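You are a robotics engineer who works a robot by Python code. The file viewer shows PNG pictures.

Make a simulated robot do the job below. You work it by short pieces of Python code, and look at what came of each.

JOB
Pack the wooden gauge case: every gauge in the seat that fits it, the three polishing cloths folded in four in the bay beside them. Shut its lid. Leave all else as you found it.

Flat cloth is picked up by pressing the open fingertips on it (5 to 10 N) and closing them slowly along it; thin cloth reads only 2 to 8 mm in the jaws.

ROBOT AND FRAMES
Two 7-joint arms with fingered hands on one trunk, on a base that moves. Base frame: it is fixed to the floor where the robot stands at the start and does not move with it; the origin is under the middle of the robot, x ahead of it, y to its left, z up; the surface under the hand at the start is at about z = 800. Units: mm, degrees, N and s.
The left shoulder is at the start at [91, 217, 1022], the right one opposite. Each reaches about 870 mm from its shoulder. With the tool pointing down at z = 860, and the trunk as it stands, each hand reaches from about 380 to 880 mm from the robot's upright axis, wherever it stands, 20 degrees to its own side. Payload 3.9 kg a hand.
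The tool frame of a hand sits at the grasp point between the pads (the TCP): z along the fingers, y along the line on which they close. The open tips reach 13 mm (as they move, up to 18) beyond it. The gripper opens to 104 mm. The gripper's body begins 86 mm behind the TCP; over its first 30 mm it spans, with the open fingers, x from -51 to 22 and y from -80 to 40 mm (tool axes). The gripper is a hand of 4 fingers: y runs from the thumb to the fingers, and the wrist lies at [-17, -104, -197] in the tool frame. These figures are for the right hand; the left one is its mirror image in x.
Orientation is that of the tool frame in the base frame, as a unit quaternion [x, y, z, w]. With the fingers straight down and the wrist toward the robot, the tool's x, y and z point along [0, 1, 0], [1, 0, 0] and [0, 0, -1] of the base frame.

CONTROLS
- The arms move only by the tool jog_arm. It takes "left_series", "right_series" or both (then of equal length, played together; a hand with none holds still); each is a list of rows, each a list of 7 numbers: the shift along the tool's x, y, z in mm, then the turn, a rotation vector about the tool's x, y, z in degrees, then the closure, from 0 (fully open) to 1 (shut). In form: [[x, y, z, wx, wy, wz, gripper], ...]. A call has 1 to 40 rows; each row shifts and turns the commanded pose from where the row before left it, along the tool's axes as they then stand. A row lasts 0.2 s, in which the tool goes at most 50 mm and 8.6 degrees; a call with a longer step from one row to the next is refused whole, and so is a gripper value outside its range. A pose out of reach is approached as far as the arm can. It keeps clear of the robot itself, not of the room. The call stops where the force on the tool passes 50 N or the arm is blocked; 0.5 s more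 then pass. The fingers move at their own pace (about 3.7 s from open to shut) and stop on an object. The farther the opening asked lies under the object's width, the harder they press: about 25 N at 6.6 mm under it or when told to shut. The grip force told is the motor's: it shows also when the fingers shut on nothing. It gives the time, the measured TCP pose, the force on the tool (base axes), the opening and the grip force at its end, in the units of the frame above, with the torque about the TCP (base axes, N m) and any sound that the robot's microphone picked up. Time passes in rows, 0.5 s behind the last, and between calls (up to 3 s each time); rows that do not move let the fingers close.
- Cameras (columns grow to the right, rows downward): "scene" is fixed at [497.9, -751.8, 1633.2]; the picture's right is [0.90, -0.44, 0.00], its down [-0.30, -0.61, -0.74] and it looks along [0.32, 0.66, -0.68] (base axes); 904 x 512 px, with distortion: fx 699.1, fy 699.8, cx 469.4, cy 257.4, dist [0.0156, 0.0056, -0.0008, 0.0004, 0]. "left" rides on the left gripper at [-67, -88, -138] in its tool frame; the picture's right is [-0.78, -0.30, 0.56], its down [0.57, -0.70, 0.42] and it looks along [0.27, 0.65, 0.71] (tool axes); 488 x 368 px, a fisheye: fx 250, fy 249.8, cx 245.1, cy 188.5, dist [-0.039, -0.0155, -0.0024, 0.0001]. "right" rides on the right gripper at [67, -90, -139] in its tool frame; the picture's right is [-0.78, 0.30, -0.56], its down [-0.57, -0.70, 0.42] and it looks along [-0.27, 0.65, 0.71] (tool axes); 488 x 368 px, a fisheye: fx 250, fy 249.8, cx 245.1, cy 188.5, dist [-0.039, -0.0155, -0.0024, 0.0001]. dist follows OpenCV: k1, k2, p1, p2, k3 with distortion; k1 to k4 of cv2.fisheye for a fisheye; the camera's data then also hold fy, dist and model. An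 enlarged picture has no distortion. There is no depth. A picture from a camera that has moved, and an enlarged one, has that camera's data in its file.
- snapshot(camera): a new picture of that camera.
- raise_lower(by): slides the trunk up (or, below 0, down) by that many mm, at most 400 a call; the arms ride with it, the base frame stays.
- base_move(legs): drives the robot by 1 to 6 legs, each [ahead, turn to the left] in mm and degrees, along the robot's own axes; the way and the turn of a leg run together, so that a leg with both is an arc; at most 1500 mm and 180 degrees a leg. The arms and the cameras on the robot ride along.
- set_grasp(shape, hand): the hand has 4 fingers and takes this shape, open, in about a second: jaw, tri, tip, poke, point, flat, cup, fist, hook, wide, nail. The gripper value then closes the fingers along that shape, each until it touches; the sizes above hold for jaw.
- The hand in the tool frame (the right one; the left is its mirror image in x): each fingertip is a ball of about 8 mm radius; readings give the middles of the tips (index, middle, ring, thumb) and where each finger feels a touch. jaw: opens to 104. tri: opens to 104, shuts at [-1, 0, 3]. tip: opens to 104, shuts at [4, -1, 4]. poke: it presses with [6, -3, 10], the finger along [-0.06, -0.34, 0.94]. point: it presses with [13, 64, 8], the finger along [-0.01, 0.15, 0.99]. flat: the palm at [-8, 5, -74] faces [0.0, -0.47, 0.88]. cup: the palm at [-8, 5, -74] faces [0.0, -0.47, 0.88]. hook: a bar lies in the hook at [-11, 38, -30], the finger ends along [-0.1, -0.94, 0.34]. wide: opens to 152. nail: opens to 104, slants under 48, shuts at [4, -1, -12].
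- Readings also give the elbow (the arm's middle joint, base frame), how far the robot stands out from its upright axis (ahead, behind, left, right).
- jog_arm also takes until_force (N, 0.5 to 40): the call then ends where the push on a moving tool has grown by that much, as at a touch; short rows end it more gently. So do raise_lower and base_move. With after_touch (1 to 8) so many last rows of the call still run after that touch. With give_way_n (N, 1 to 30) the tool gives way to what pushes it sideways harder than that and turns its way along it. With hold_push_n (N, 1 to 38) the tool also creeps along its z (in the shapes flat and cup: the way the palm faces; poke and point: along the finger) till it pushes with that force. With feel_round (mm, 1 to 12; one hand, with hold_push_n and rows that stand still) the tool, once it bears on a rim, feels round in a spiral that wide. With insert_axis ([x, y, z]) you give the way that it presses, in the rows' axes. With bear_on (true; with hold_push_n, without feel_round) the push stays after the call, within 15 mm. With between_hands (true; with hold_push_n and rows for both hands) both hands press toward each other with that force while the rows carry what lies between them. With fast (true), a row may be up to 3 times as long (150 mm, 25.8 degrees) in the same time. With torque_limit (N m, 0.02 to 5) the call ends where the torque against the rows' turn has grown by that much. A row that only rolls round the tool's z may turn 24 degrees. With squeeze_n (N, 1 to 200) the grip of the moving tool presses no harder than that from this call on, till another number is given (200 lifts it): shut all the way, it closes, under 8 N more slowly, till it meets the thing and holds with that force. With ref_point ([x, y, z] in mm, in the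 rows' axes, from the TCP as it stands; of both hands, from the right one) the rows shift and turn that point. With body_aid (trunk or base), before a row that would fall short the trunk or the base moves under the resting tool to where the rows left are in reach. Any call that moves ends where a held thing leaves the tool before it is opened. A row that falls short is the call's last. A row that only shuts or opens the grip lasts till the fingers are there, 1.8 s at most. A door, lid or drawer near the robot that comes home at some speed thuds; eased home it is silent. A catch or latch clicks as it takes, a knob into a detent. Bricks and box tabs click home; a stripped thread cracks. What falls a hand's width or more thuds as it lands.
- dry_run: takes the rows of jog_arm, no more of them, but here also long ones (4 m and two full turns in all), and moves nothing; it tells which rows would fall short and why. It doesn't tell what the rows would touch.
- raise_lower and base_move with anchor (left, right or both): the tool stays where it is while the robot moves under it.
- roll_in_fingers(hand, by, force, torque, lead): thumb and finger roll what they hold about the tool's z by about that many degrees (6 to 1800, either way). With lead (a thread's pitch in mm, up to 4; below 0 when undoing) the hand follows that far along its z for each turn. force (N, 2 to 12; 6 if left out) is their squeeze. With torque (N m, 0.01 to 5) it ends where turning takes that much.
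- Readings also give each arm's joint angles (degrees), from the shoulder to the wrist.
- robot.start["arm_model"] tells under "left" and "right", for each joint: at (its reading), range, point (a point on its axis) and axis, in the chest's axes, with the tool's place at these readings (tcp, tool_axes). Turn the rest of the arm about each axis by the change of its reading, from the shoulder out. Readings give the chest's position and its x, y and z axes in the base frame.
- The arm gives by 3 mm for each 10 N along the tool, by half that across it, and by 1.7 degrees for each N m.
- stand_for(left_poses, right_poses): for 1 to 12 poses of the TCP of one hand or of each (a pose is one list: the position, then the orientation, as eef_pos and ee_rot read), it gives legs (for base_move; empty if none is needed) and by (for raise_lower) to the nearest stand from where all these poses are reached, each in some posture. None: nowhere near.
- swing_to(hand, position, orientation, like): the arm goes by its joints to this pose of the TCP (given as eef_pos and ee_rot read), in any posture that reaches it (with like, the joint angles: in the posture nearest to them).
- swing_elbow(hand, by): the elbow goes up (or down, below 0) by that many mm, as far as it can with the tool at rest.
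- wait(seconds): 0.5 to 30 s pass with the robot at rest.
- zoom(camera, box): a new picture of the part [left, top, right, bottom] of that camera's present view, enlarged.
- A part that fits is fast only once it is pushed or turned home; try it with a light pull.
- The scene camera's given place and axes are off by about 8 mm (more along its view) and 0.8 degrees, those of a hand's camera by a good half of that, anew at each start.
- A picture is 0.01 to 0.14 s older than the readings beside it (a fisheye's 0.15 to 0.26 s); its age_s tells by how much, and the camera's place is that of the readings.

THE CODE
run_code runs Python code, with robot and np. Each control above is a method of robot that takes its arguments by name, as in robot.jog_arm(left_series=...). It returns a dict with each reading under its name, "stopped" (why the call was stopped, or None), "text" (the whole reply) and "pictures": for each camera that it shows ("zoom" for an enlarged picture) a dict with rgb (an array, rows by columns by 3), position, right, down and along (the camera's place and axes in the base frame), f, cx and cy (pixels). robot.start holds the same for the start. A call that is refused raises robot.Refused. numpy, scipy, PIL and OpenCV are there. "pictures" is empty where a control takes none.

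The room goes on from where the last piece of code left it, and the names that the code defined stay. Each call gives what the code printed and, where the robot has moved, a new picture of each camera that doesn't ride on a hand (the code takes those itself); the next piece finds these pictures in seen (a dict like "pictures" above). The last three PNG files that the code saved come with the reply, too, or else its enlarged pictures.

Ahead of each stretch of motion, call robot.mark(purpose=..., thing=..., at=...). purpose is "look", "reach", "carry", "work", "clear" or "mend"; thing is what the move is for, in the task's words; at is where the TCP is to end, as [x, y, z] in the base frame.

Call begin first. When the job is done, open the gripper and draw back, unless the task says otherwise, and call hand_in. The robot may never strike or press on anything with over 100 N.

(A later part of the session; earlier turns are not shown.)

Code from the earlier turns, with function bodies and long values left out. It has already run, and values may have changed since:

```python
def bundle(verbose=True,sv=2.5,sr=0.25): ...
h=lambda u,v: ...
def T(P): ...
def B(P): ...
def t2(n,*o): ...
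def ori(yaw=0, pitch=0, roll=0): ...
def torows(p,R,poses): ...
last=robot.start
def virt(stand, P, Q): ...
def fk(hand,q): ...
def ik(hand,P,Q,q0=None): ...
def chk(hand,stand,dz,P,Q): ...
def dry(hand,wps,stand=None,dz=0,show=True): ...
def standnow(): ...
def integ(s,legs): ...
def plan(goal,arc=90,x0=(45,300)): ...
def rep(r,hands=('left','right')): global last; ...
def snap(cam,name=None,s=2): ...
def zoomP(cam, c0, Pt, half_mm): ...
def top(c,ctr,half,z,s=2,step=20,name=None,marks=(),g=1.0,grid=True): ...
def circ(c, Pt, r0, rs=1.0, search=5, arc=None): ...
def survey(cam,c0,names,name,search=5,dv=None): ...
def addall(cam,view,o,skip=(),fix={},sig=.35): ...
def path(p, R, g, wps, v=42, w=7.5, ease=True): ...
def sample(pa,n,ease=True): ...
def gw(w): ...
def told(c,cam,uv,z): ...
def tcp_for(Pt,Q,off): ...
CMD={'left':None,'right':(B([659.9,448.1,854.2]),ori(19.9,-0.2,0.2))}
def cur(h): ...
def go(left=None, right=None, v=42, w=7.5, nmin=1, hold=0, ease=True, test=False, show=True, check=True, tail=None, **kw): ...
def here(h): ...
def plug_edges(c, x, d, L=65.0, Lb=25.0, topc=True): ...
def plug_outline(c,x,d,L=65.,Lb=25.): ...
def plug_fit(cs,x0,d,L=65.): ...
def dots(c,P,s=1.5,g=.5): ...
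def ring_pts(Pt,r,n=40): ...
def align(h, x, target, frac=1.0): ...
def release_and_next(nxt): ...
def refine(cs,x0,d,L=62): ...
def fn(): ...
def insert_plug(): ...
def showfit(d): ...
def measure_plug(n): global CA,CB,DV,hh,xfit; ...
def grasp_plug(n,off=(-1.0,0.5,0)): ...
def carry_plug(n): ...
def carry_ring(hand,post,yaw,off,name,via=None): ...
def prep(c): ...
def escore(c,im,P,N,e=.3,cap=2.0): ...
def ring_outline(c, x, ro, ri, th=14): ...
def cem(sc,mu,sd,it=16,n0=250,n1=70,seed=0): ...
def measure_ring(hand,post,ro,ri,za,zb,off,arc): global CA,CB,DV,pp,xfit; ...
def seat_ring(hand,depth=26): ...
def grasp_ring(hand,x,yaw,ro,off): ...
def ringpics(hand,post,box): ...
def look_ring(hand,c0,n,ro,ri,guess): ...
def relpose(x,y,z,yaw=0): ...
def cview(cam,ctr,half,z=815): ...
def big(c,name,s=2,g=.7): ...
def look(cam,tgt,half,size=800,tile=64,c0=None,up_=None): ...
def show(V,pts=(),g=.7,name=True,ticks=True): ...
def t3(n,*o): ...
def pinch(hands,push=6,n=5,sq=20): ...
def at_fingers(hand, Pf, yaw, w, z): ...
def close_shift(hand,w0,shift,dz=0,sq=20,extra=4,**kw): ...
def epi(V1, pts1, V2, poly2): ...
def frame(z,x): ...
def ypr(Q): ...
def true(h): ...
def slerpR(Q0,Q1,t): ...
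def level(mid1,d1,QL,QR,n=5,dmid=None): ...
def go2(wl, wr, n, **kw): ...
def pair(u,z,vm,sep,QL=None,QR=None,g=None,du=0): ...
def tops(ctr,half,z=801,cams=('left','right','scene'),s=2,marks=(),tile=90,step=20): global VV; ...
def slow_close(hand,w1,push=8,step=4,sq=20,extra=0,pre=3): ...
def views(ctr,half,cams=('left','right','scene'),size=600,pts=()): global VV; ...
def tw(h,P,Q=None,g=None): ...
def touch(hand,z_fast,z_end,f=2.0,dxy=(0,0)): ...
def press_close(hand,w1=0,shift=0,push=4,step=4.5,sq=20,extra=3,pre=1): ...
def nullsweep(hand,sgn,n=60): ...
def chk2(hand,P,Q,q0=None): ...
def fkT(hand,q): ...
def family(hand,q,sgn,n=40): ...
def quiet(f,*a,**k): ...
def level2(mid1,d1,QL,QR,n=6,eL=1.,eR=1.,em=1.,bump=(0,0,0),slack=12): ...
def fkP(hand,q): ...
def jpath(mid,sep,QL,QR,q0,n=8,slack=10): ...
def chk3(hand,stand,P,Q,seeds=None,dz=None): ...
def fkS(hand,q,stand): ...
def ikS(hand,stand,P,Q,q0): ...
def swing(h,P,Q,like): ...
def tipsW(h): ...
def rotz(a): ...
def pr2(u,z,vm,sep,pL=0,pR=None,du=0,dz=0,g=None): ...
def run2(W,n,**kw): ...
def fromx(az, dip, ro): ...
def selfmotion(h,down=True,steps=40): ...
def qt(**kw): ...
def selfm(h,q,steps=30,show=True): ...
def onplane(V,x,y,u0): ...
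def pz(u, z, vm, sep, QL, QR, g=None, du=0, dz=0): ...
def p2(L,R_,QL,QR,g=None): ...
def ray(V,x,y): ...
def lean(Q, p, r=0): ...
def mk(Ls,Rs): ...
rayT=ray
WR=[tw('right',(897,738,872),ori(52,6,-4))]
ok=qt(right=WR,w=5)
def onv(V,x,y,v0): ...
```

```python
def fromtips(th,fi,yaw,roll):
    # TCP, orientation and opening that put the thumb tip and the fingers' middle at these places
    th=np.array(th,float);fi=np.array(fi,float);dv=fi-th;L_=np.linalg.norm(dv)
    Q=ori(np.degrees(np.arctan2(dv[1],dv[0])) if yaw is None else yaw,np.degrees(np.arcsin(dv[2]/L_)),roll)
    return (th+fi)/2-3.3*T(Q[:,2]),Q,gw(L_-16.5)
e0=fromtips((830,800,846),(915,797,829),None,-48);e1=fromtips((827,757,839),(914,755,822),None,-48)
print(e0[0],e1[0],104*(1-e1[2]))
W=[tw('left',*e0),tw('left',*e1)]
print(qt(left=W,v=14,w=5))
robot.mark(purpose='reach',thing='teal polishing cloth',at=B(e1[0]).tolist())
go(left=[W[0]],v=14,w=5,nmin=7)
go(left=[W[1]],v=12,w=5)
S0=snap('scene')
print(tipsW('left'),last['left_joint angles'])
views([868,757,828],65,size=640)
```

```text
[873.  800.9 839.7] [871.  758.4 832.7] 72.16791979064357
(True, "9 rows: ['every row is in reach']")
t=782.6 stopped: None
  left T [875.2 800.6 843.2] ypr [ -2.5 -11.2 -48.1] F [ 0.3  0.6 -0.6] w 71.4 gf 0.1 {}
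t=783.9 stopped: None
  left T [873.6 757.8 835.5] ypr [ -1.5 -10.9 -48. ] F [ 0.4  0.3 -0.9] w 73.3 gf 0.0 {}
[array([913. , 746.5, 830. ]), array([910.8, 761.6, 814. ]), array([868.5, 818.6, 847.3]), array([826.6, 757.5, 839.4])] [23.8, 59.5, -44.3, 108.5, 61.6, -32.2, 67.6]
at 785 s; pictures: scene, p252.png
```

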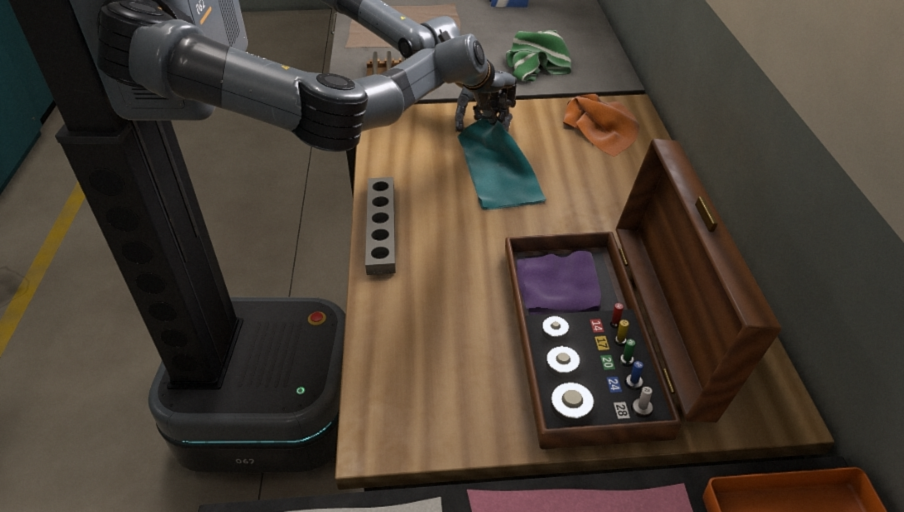

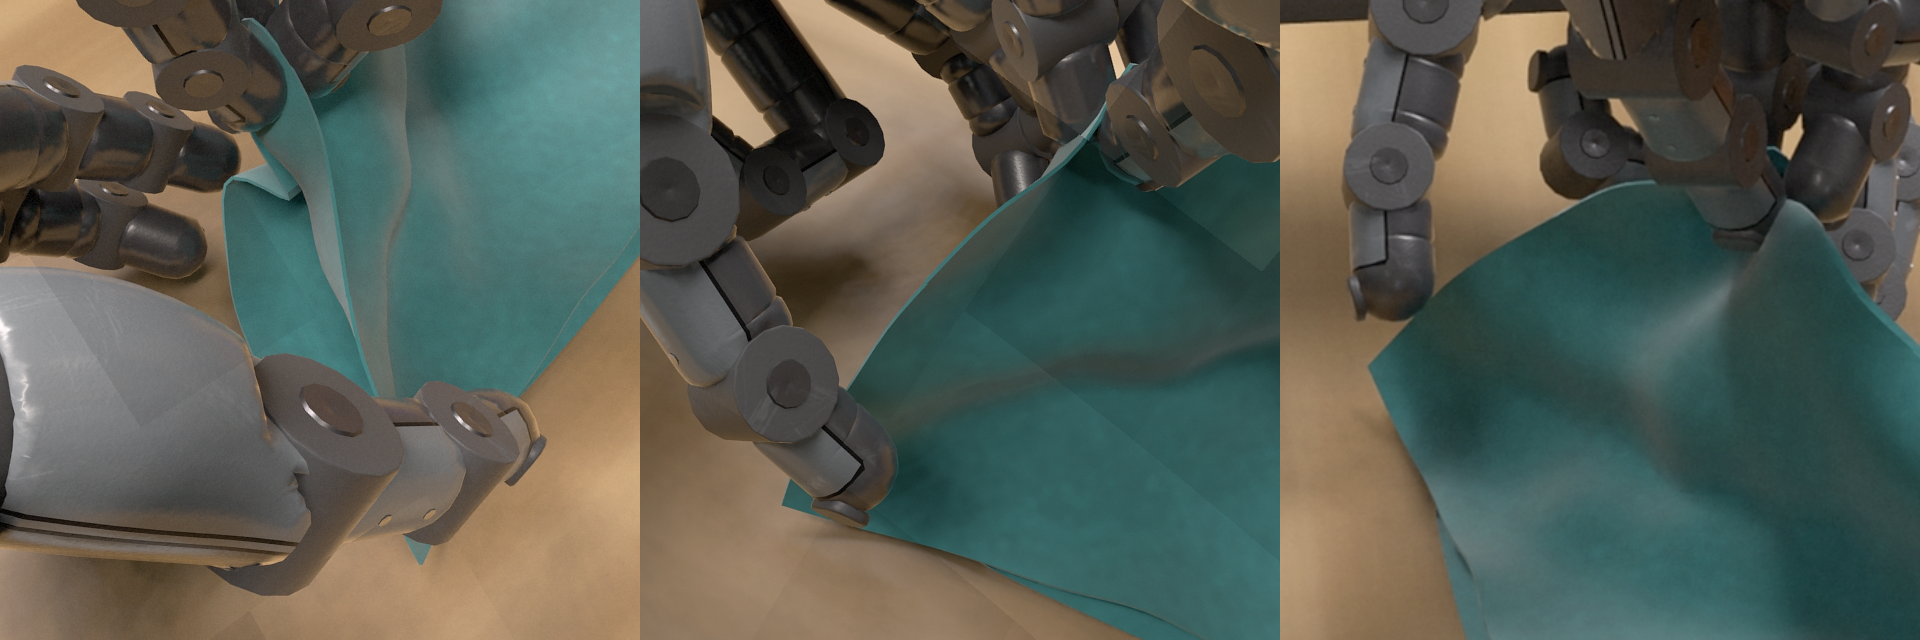

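```python
e2=fromtips((840,753,826),(910,752,823),None,-46);e3=fromtips((845,753,813),(906,752,823),None,-42)
go(left=[tw('left',*e2),tw('left',*e3)],v=8,w=4,nmin=8)
print(tipsW('left'))
p0=here('left')
go(left=[(p0+[0,0,-7],None,None)],v=2.5,ease=False,until_force=1.5,check=False)
S0=snap('scene')
print(tipsW('left'))
views([868,757,822],60,size=640)
```

```text
t=786.5 stopped: None
  left T [877.6 754.7 823.5] ypr [ -0.9   9.3 -42. ] F [ 0.3  0.6 -0.9] w 45.5 gf 0.1 {}
[array([905.2, 745.3, 829.2]), array([906.3, 760.6, 815.3]), array([865.9, 813.9, 839.2]), array([843.5, 753.6, 812.3])]
t=787.9 stopped: stopped in row 3 (left hand): the force on the tool changed by as much as was asked; the commanded pose now lies on the row's line, as far along as the tool got
  left T [878.  754.2 818.6] ypr [ -0.9   9.2 -42.1] F [-0.2  0.   0.8] w 45.9 gf 0.0 {'left_touch': [None, None, None, [5.8, -34.4, 11.5]]}
   stopped in row 3 (left hand) the force on the tool changed by as much as was asked; the commanded pose now lies on the row's line, as far along as the tool got
  > ["stopped in row 3 (left hand): the force on the tool changed by as much as was asked; the commanded pose now lies on the row's line, as far along as the tool got"]
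[array([905.6, 744.8, 824.3]), array([907.1, 759.7, 810. ]), array([866.4, 813.4, 834.2]), array([845.1, 753.5, 808.5])]
at 788 s; pictures: scene, p253.png
```

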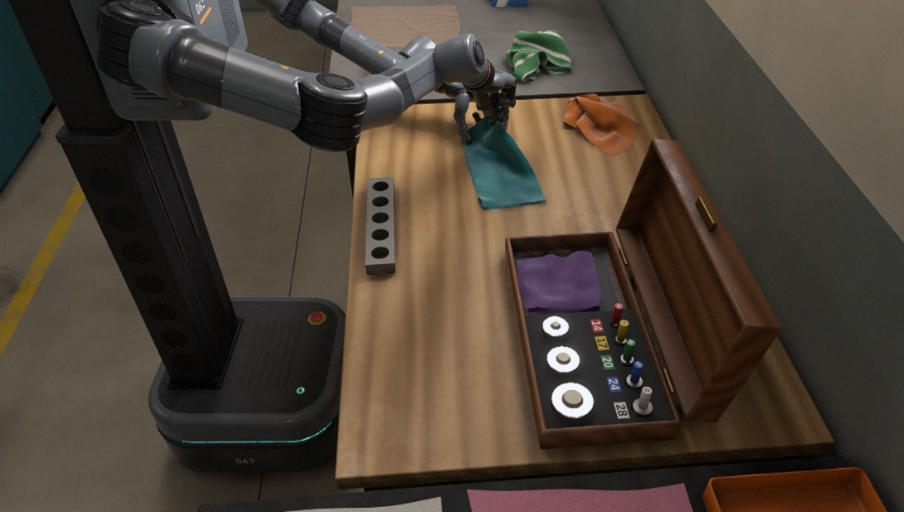

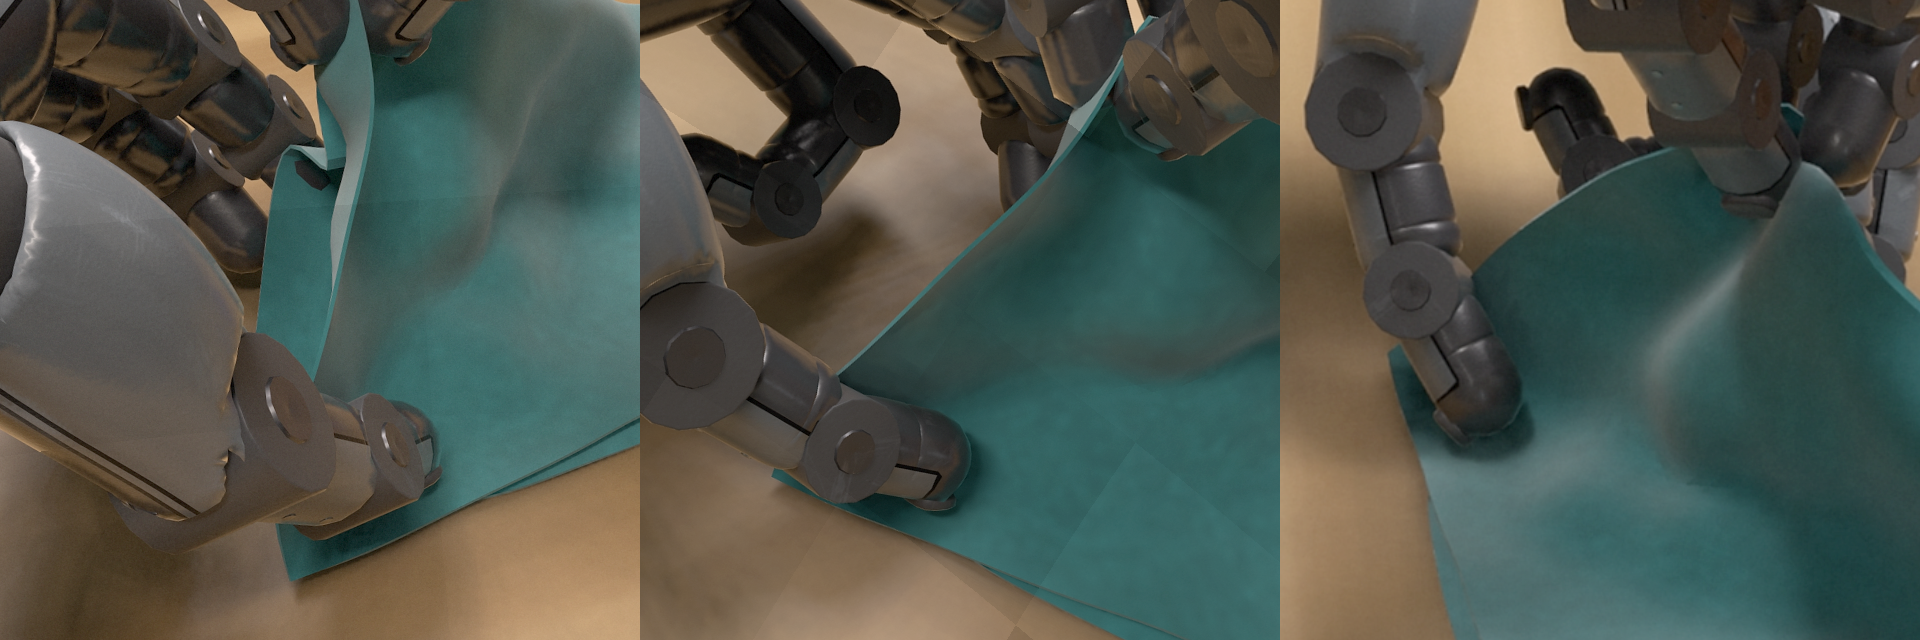

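```python
th=np.array([845,753.3,808.3])
W=[tw('left',*fromtips(th,(890,752,817),None,-40)),tw('left',*fromtips(th+[0,0,.5],(875,752.5,816.5),None,-37)),tw('left',*fromtips(th+[0,0,3],(861.2,753,815.5),None,-35))]
print([(w[0].round(1),round(104*(1-w[2]),1)) for w in W])
W[-1]=(W[-1][0],W[-1][1],1.0)
robot.mark(purpose='reach',thing='teal polishing cloth',at=B(W[-1][0]).tolist())
go(left=W,nmin=11,hold=4,ease=False,squeeze_n=20)
S0=snap('scene')
print(last['left_fingertips'],true('left'),true('right'),np.linalg.norm(true('left')-true('right')))
views([862,755,825],60,size=640)
```

```text
[(array([870.1, 754.3, 818.1]), 29.4), (array([862.4, 754.4, 818.2]), 14.5), (array([855.5, 754.6, 819. ]), 0.2)]
t=791.2 stopped: None
  left T [856.1 755.2 819.6] ypr [ -1.4  14.7 -35.2] F [3.1 0.1 1. ] w 5.9 gf 20.0 {'left_mean force': [2.69, -0.8, 1.0]}
[[-7.6, 11.8, 4.0], [11.5, 7.6, 2.5], [29.6, -3.4, -64.0], [-2.5, -2.0, 0.4]] [853.1 755.7 816.6] [896.2 737.9 869.1] 70.18426704482586
at 791 s; pictures: scene, p254.png
```

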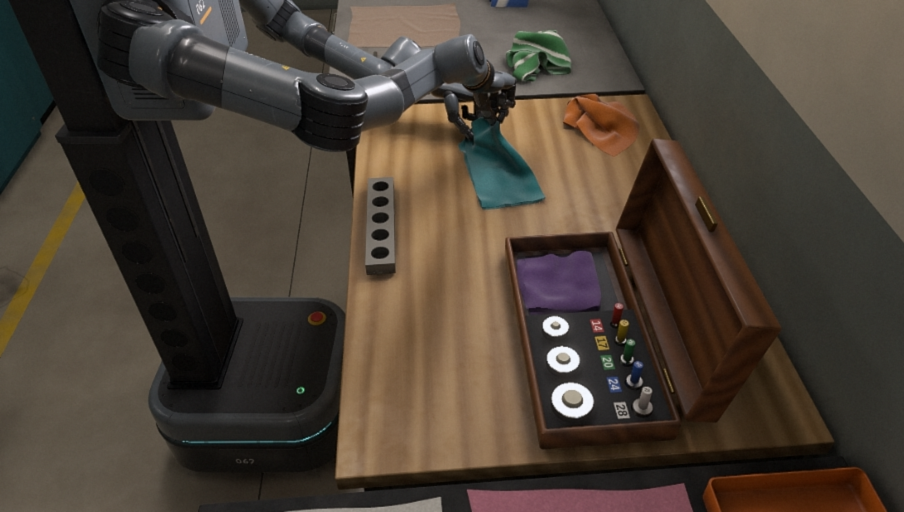

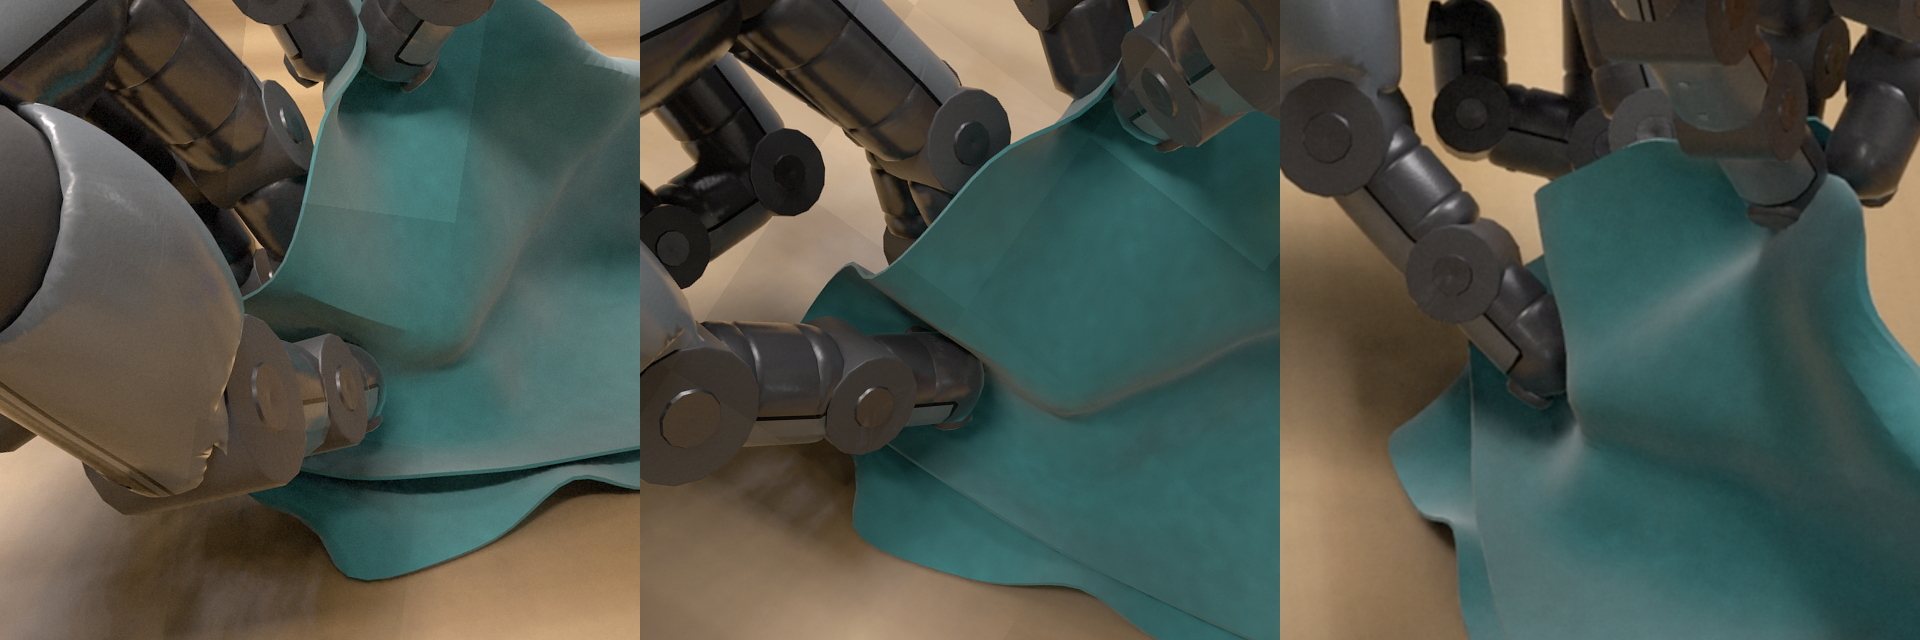

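```python
wl,wr=level2([838,525,1090],rotz(21)@np.array([0,-80,0]),ori(-1,0,-8),ori(43,0,18),slack=3,eL=1.3,eR=0.7,em=1.0,bump=(0,45,5))
for a,b in zip(wl,wr): print(a[0].round(),b[0].round())
ok=go2(wl,wr,18,test=True)
if ok:
    robot.mark(purpose='carry',thing='teal polishing cloth',at=B([838,525,1090]).tolist())
    go2(wl,wr,18)
    S0=snap('scene')
    views([838,540,975],150,size=640)
    views([828,560,1085],55,size=640,cams=('left','right'))
```

```text
[850. 746. 866.] [888. 718. 908.]
[844. 731. 912.] [882. 692. 948.]
[839. 705. 959.] [875. 656. 985.]
[ 834.  667. 1004.] [ 867.  608. 1021.]
[ 830.  618. 1049.] [ 859.  550. 1055.]
[ 827.  562. 1093.] [ 850.  488. 1088.]
['every row is in reach']
t=795.3 stopped: None
  left T [ 824.1  560.5 1092.2] ypr [-1.5  0.  -7.9] F [ 2.8 -5.  -0.8] w 4.1 gf 20.3 {}
  right T [ 850.6  489.7 1087.2] ypr [43.1  0.  18.5] F [-2.3  6.6  1. ] w 0.7 gf 20.7 {}
at 796 s; pictures: scene, p255.png, p256.png
```

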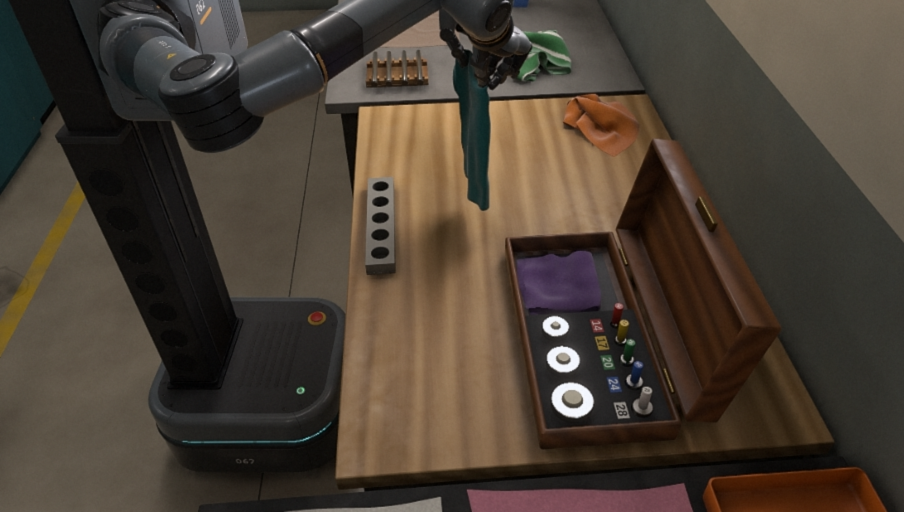

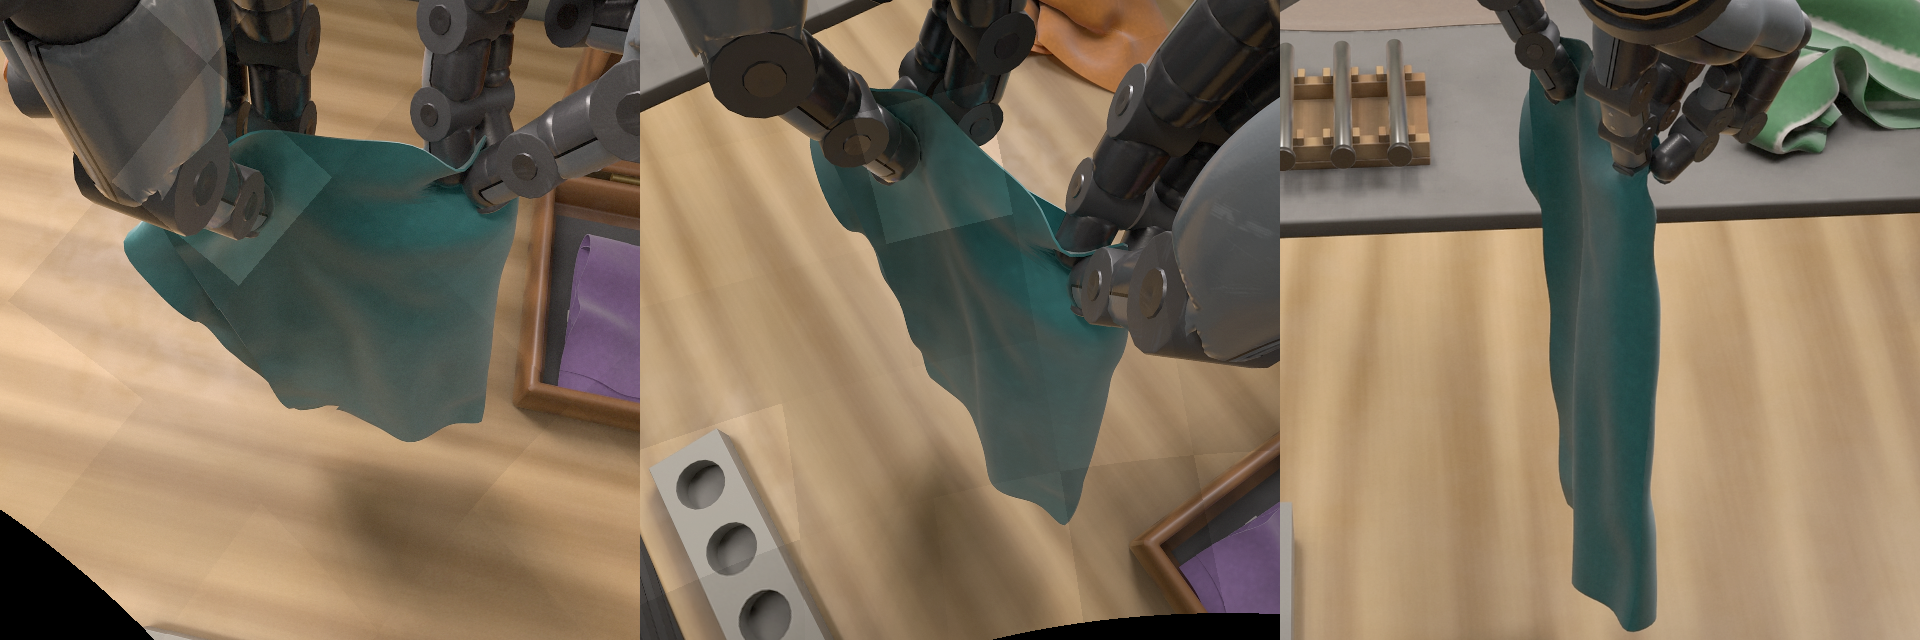

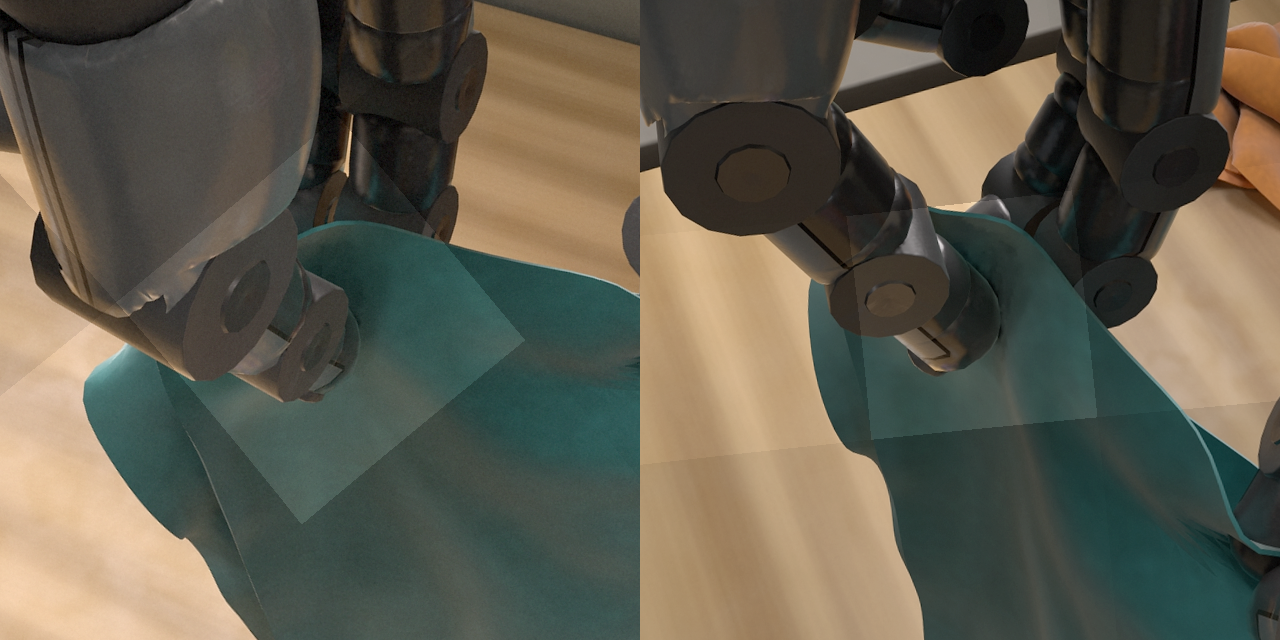

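```python
views([838,540,975],150,size=640)
t3('crease bottom',(VV['left'],482,421),(VV['right'],425,523),(VV['scene'],355,630))
dd=rotz(21)@np.array([0,-75.,0]);m=np.array([838,525,1090.])
go2([tw('left',m-dd/2)],[tw('right',m+dd/2)],2)
robot.mark(purpose='carry',thing='teal polishing cloth',at=B([852,305,1090]).tolist())
r=robot.base_move(legs=[[115,-21]]);CMD['left']=CMD['right']=None;rep(r);print(standnow())
S0=snap('scene')
m=(true('left')+true('right'))/2;print(m,true('left')-true('right'))
views([m[0],m[1],960],150,size=640)
```

```text
crease bottom [842.5 437.9 869.2] [3.7 1.4 2.9]
t=796.9 stopped: None
  left T [ 824.7  559.  1091.9] ypr [-1.5  0.  -7.9] F [ 1.8 -2.5 -0.8] w 4.4 gf 19.7 {}
  right T [ 850.5  490.5 1086.8] ypr [43.1 -0.  18.3] F [-1.2  4.   0.8] w 0.7 gf 20.1 {}
t=799.0 stopped: None
  left T [ 857.4  344.6 1092.4] ypr [-22.   0.  -8.] F [ 0.4 -2.1 -0.4] w 3.3 gf 19.9 {}
  right T [ 855.7  272.3 1087.4] ypr [22.3 -0.2 18.2] F [0.1 3.8 0.5] w 0.7 gf 19.8 {}
[394.6 654.8 -26.1]
[ 856.1  308.7 1089.4] [-3.3 72.8  0. ]
at 800 s; pictures: scene, p257.png, p258.png
```

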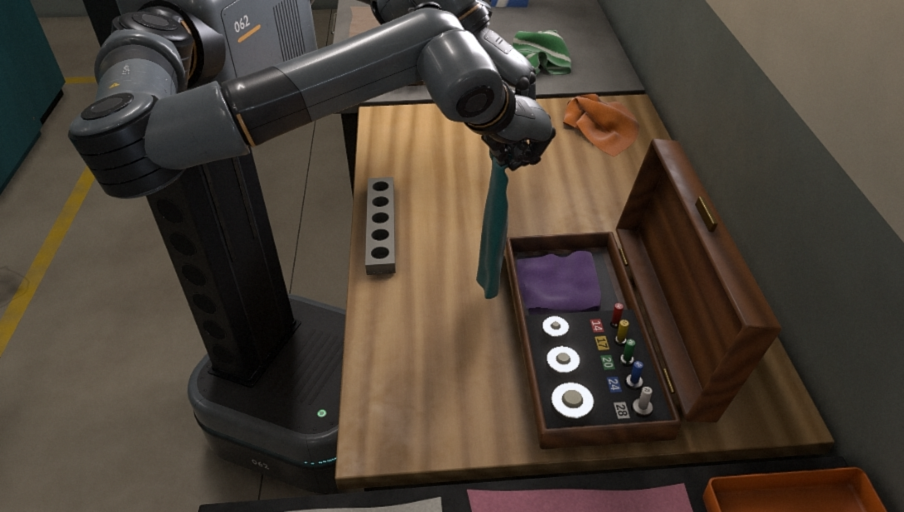

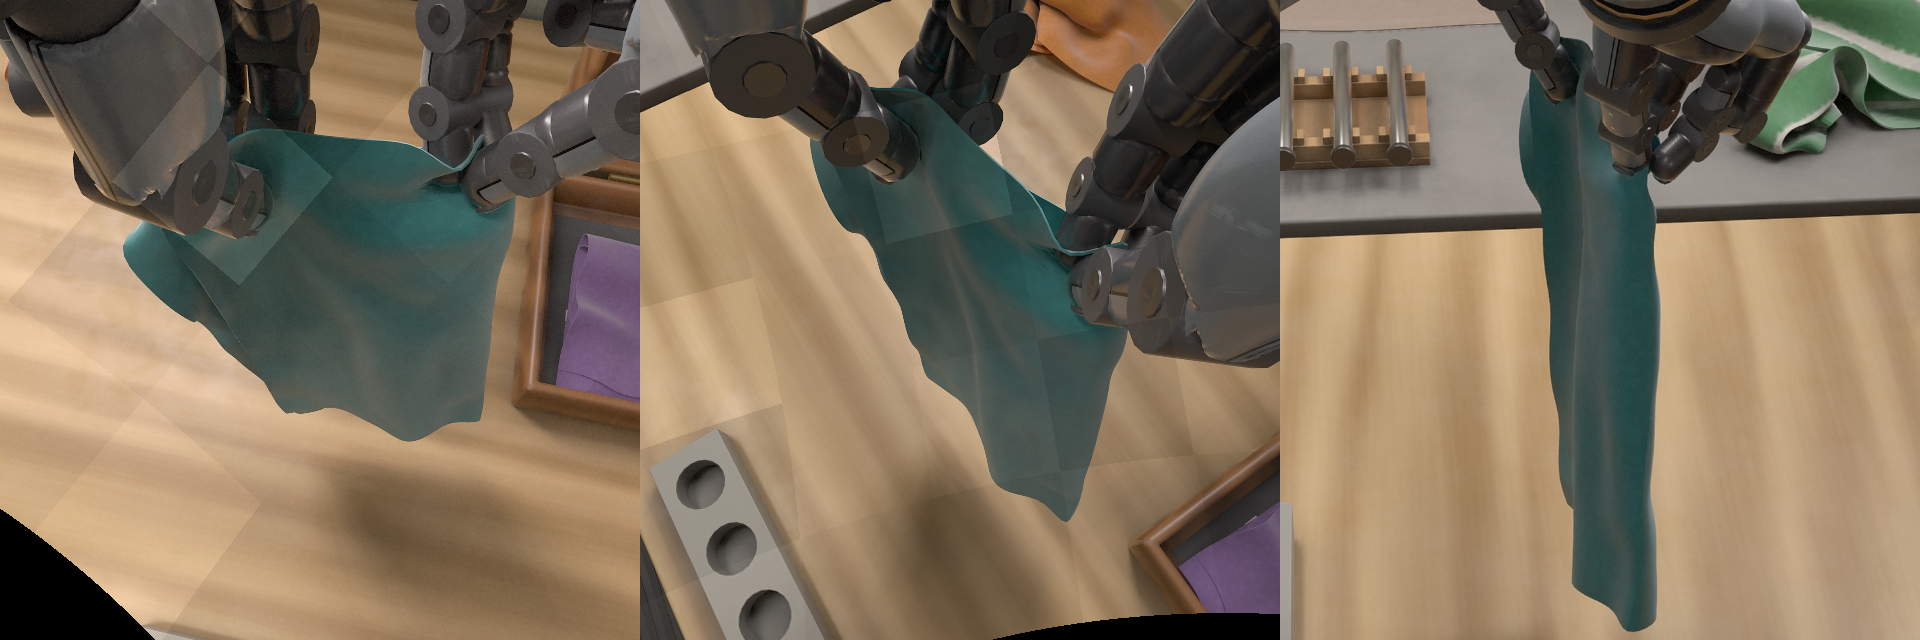

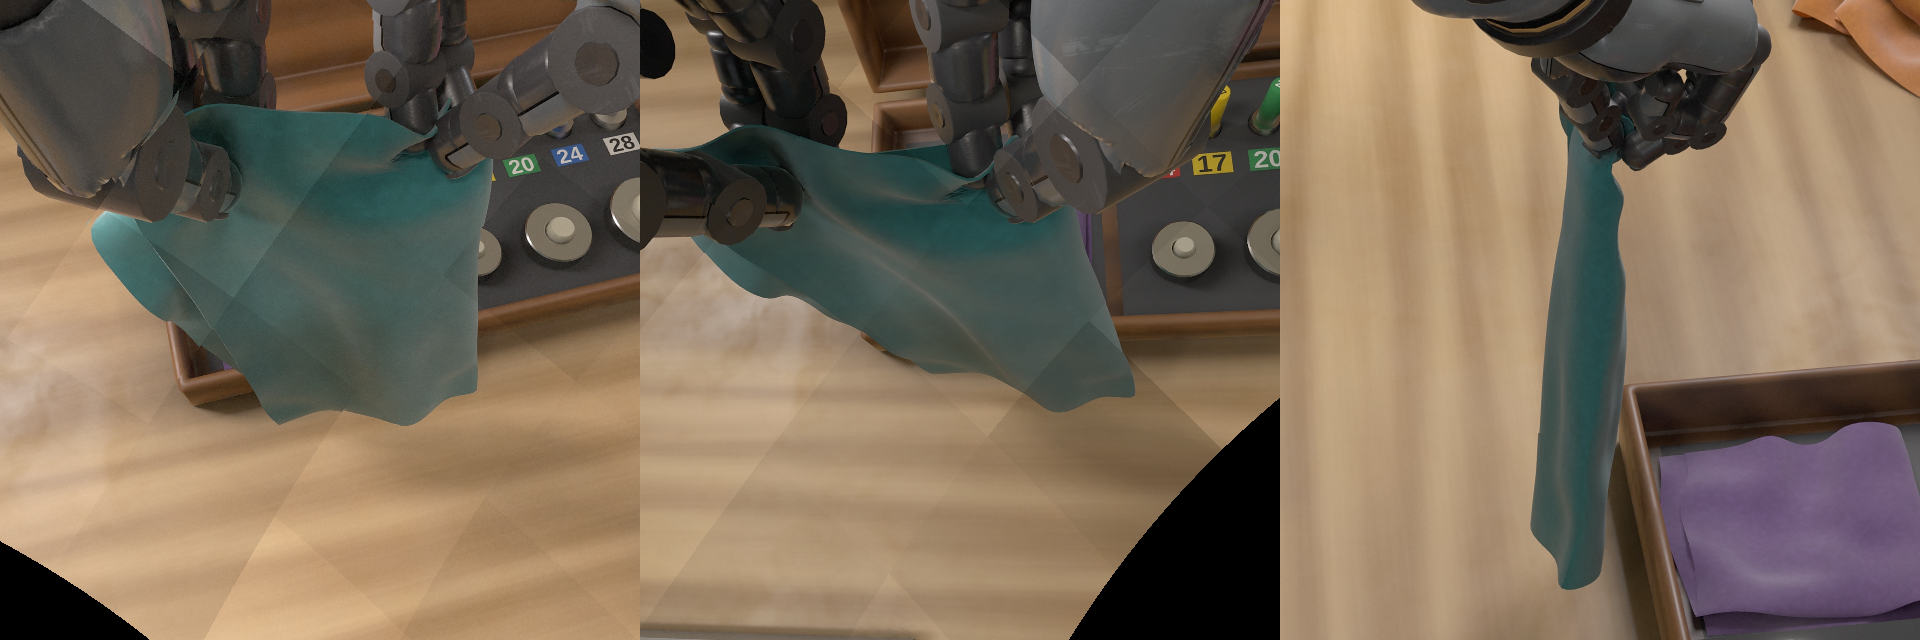

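```python
a=t3('crease bottom',(VV['left'],475,391),(VV['right'],494,396),(VV['scene'],290,588))
t3('wave',(VV['left'],408,424),(VV['right'],418,410),(VV['scene'],252,528))
views([845,320,865],90,size=700)
```

```text
crease bottom [828.7 222.8 871.2] [4.9 3.1 1.8]
wave [819.3 266.3 870. ] [4.1 5.7 1.6]
at 801 s; pictures: none, as the robot has not moved
```

```python
S0=snap('scene')
views([845,290,870],100,size=700)
print(fn())
```

```text
p261.png
at 801 s; pictures: none, as the robot has not moved
```

```python
import os,glob
for k in range(1,256):
    f='p%03d.png'%k
    if os.path.exists(f): os.remove(f)
print(len(glob.glob('p*.png')))
S0=snap('scene')
views([845,290,870],100,size=640)
```

```text
5
at 801 s; pictures: p262.png
```

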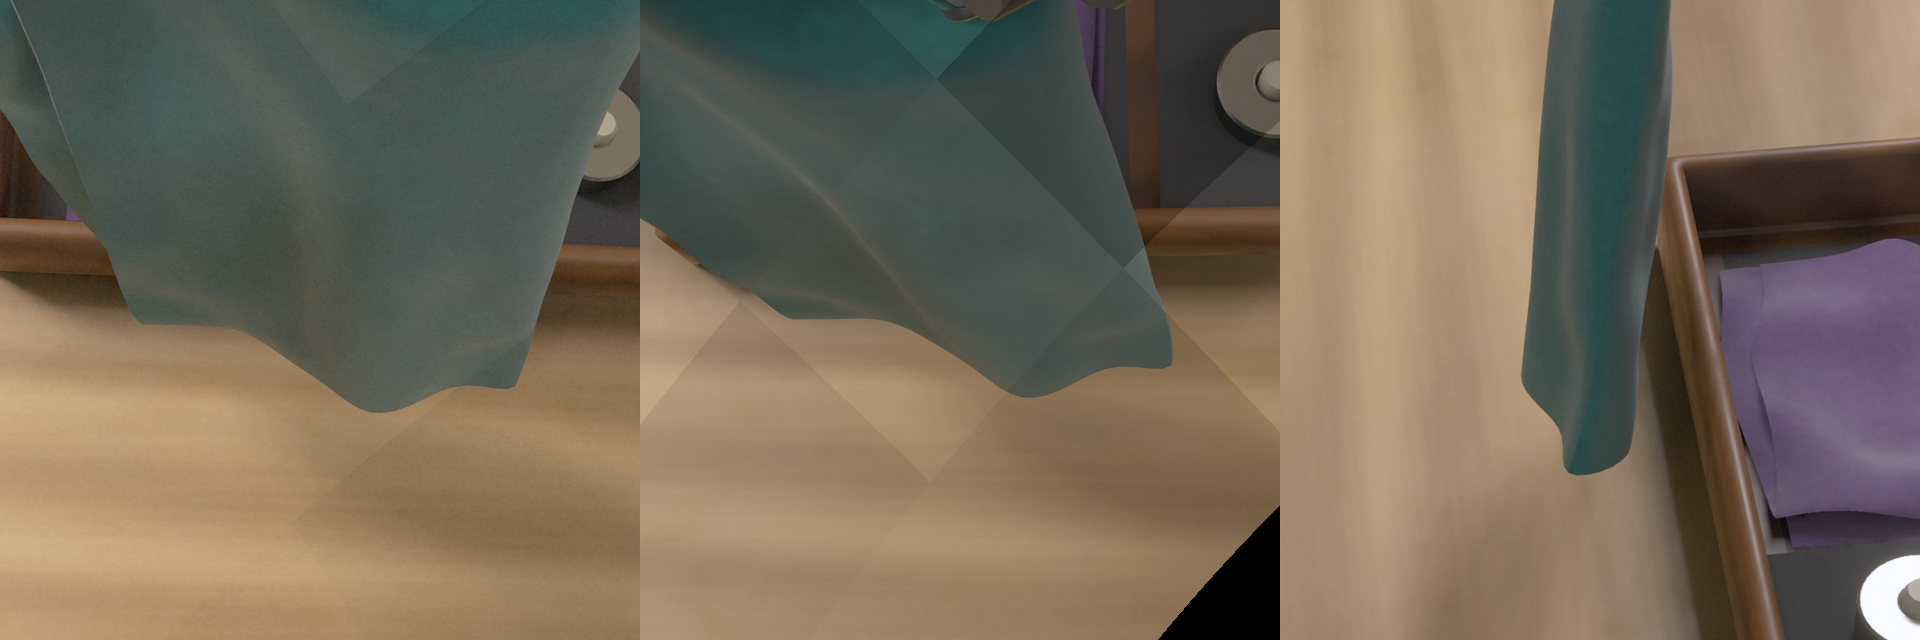

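```python
t3('crease bottom',(VV['left'],515,386),(VV['right'],531,365),(VV['scene'],292,473))
t3('wave',(VV['left'],378,411),(VV['right'],390,397),(VV['scene'],243,385))
t3('hem corner',(VV['left'],141,323),(VV['right'],152,318))
print(true('left'),true('right'))
```

```text
crease bottom [828.3 226.2 867.7] [2.5 2.3 0.6]
wave [819.2 269.7 863.8] [1.9 2.4 0.6]
hem corner [847.7 346.  854.4] [1.6 1.6]
[ 854.4  345.1 1089.4] [ 857.7  272.3 1089.4]
at 801 s; pictures: none, as the robot has not moved
```

```python
vm=303;sp=73
W=[pr2(850,1066,vm+2,sp,0,dz=8),pr2(858,1043,vm,sp,0,dz=8),pr2(905,1033,vm,sp,3,dz=8,du=2),pr2(955,1016,vm,sp,8,dz=7,du=3),pr2(998,994,vm,sp,13,dz=6,du=4),pr2(1022,972,vm,sp,16,dz=6,du=4)]
ok=run2(W+[pr2(1036,930,vm,sp,17,dz=6,du=3),pr2(1005,912,vm,sp,15,dz=7),pr2(968,886,vm,sp,10,dz=5,du=-5),pr2(935,848,vm,sp,3,dz=2,du=-8)],36,test=True)
if ok:
    robot.mark(purpose='work',thing='teal polishing cloth',at=B([1022,303,972]).tolist())
    run2(W,20)
    robot.wait(seconds=1.0)
    S0=snap('scene')
    views([935,305,850],100,size=640)
    tops([965,310],105,z=822,s=3)
```

```text
['every row is in reach']
t=805.6 stopped: None
  left T [1026.7  338.2  977.6] ypr [-22.8  14.6  -1.8] F [ 0.6 -2.7 -0.5] w 3.0 gf 20.0 {}
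  right T [1018.4  266.4  966.4] ypr [23.  14.8 12. ] F [-0.1  4.   0.8] w 0.7 gf 19.9 {}
at 807 s; pictures: scene, p263.png, p264.png
```

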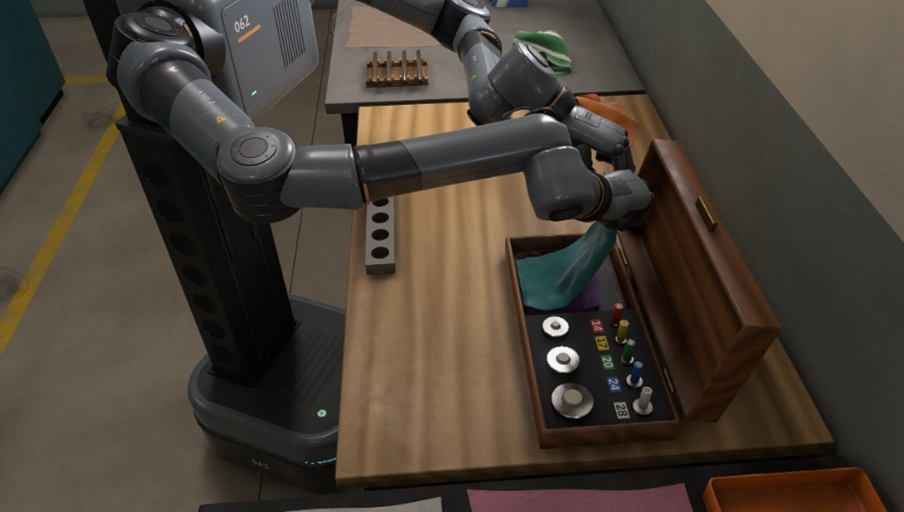

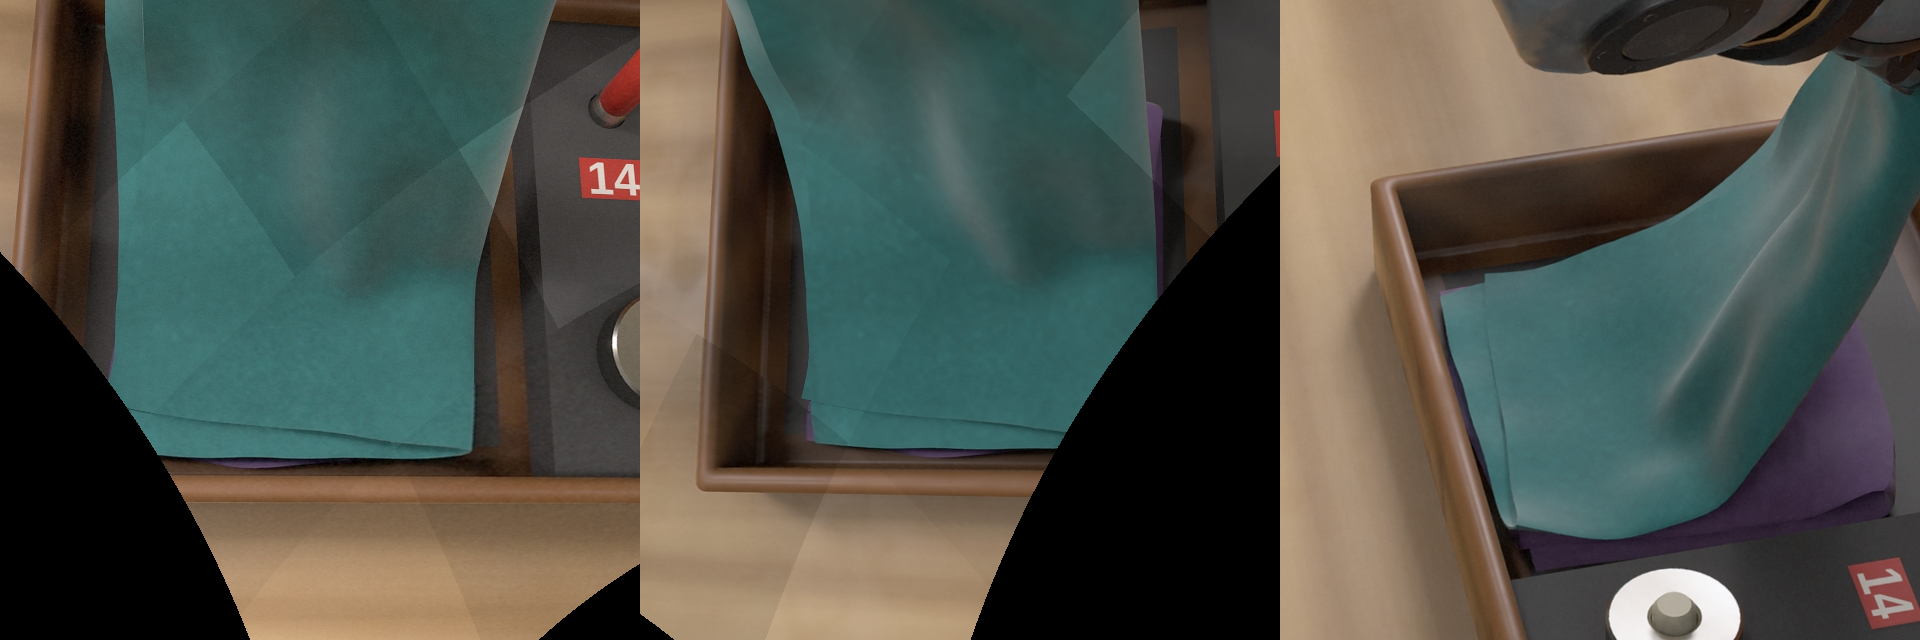

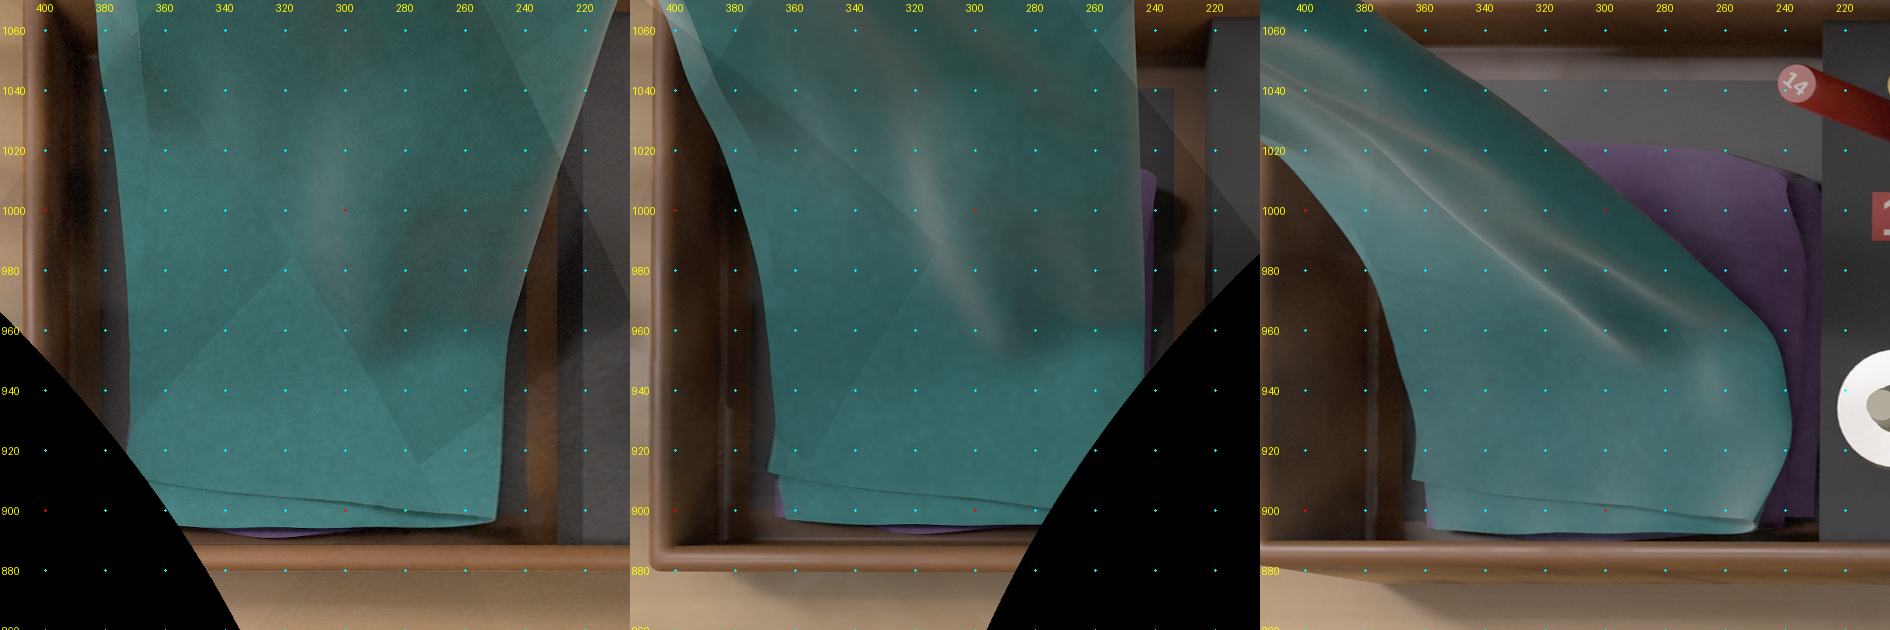

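```python
sp=72
W=[pr2(1033,950,vm,sp,17,dz=6,du=3),pr2(1032,926,vm,sp,17,dz=6,du=2),pr2(1004,910,vm-1,sp,15,dz=6,du=0),pr2(968,884,vm-1,sp,10,dz=4,du=-2),pr2(940,848,vm-1,sp,4,dz=2,du=-3)]
robot.mark(purpose='work',thing='teal polishing cloth',at=B([940,302,848]).tolist())
run2(W,16)
S0=snap('scene')
views([945,305,835],90,size=640)
tops([965,310],105,z=826,s=3)
```

```text
t=810.2 stopped: None
  left T [941.  337.4 851.8] ypr [-21.8   3.5  -6.3] F [ 1.3 -3.4 -0.6] w 3.0 gf 19.5 {}
  right T [940.1 265.6 844.9] ypr [22.   3.8 16.7] F [-0.3  4.6  0.7] w 0.7 gf 20.3 {}
at 810 s; pictures: scene, p265.png, p266.png
```

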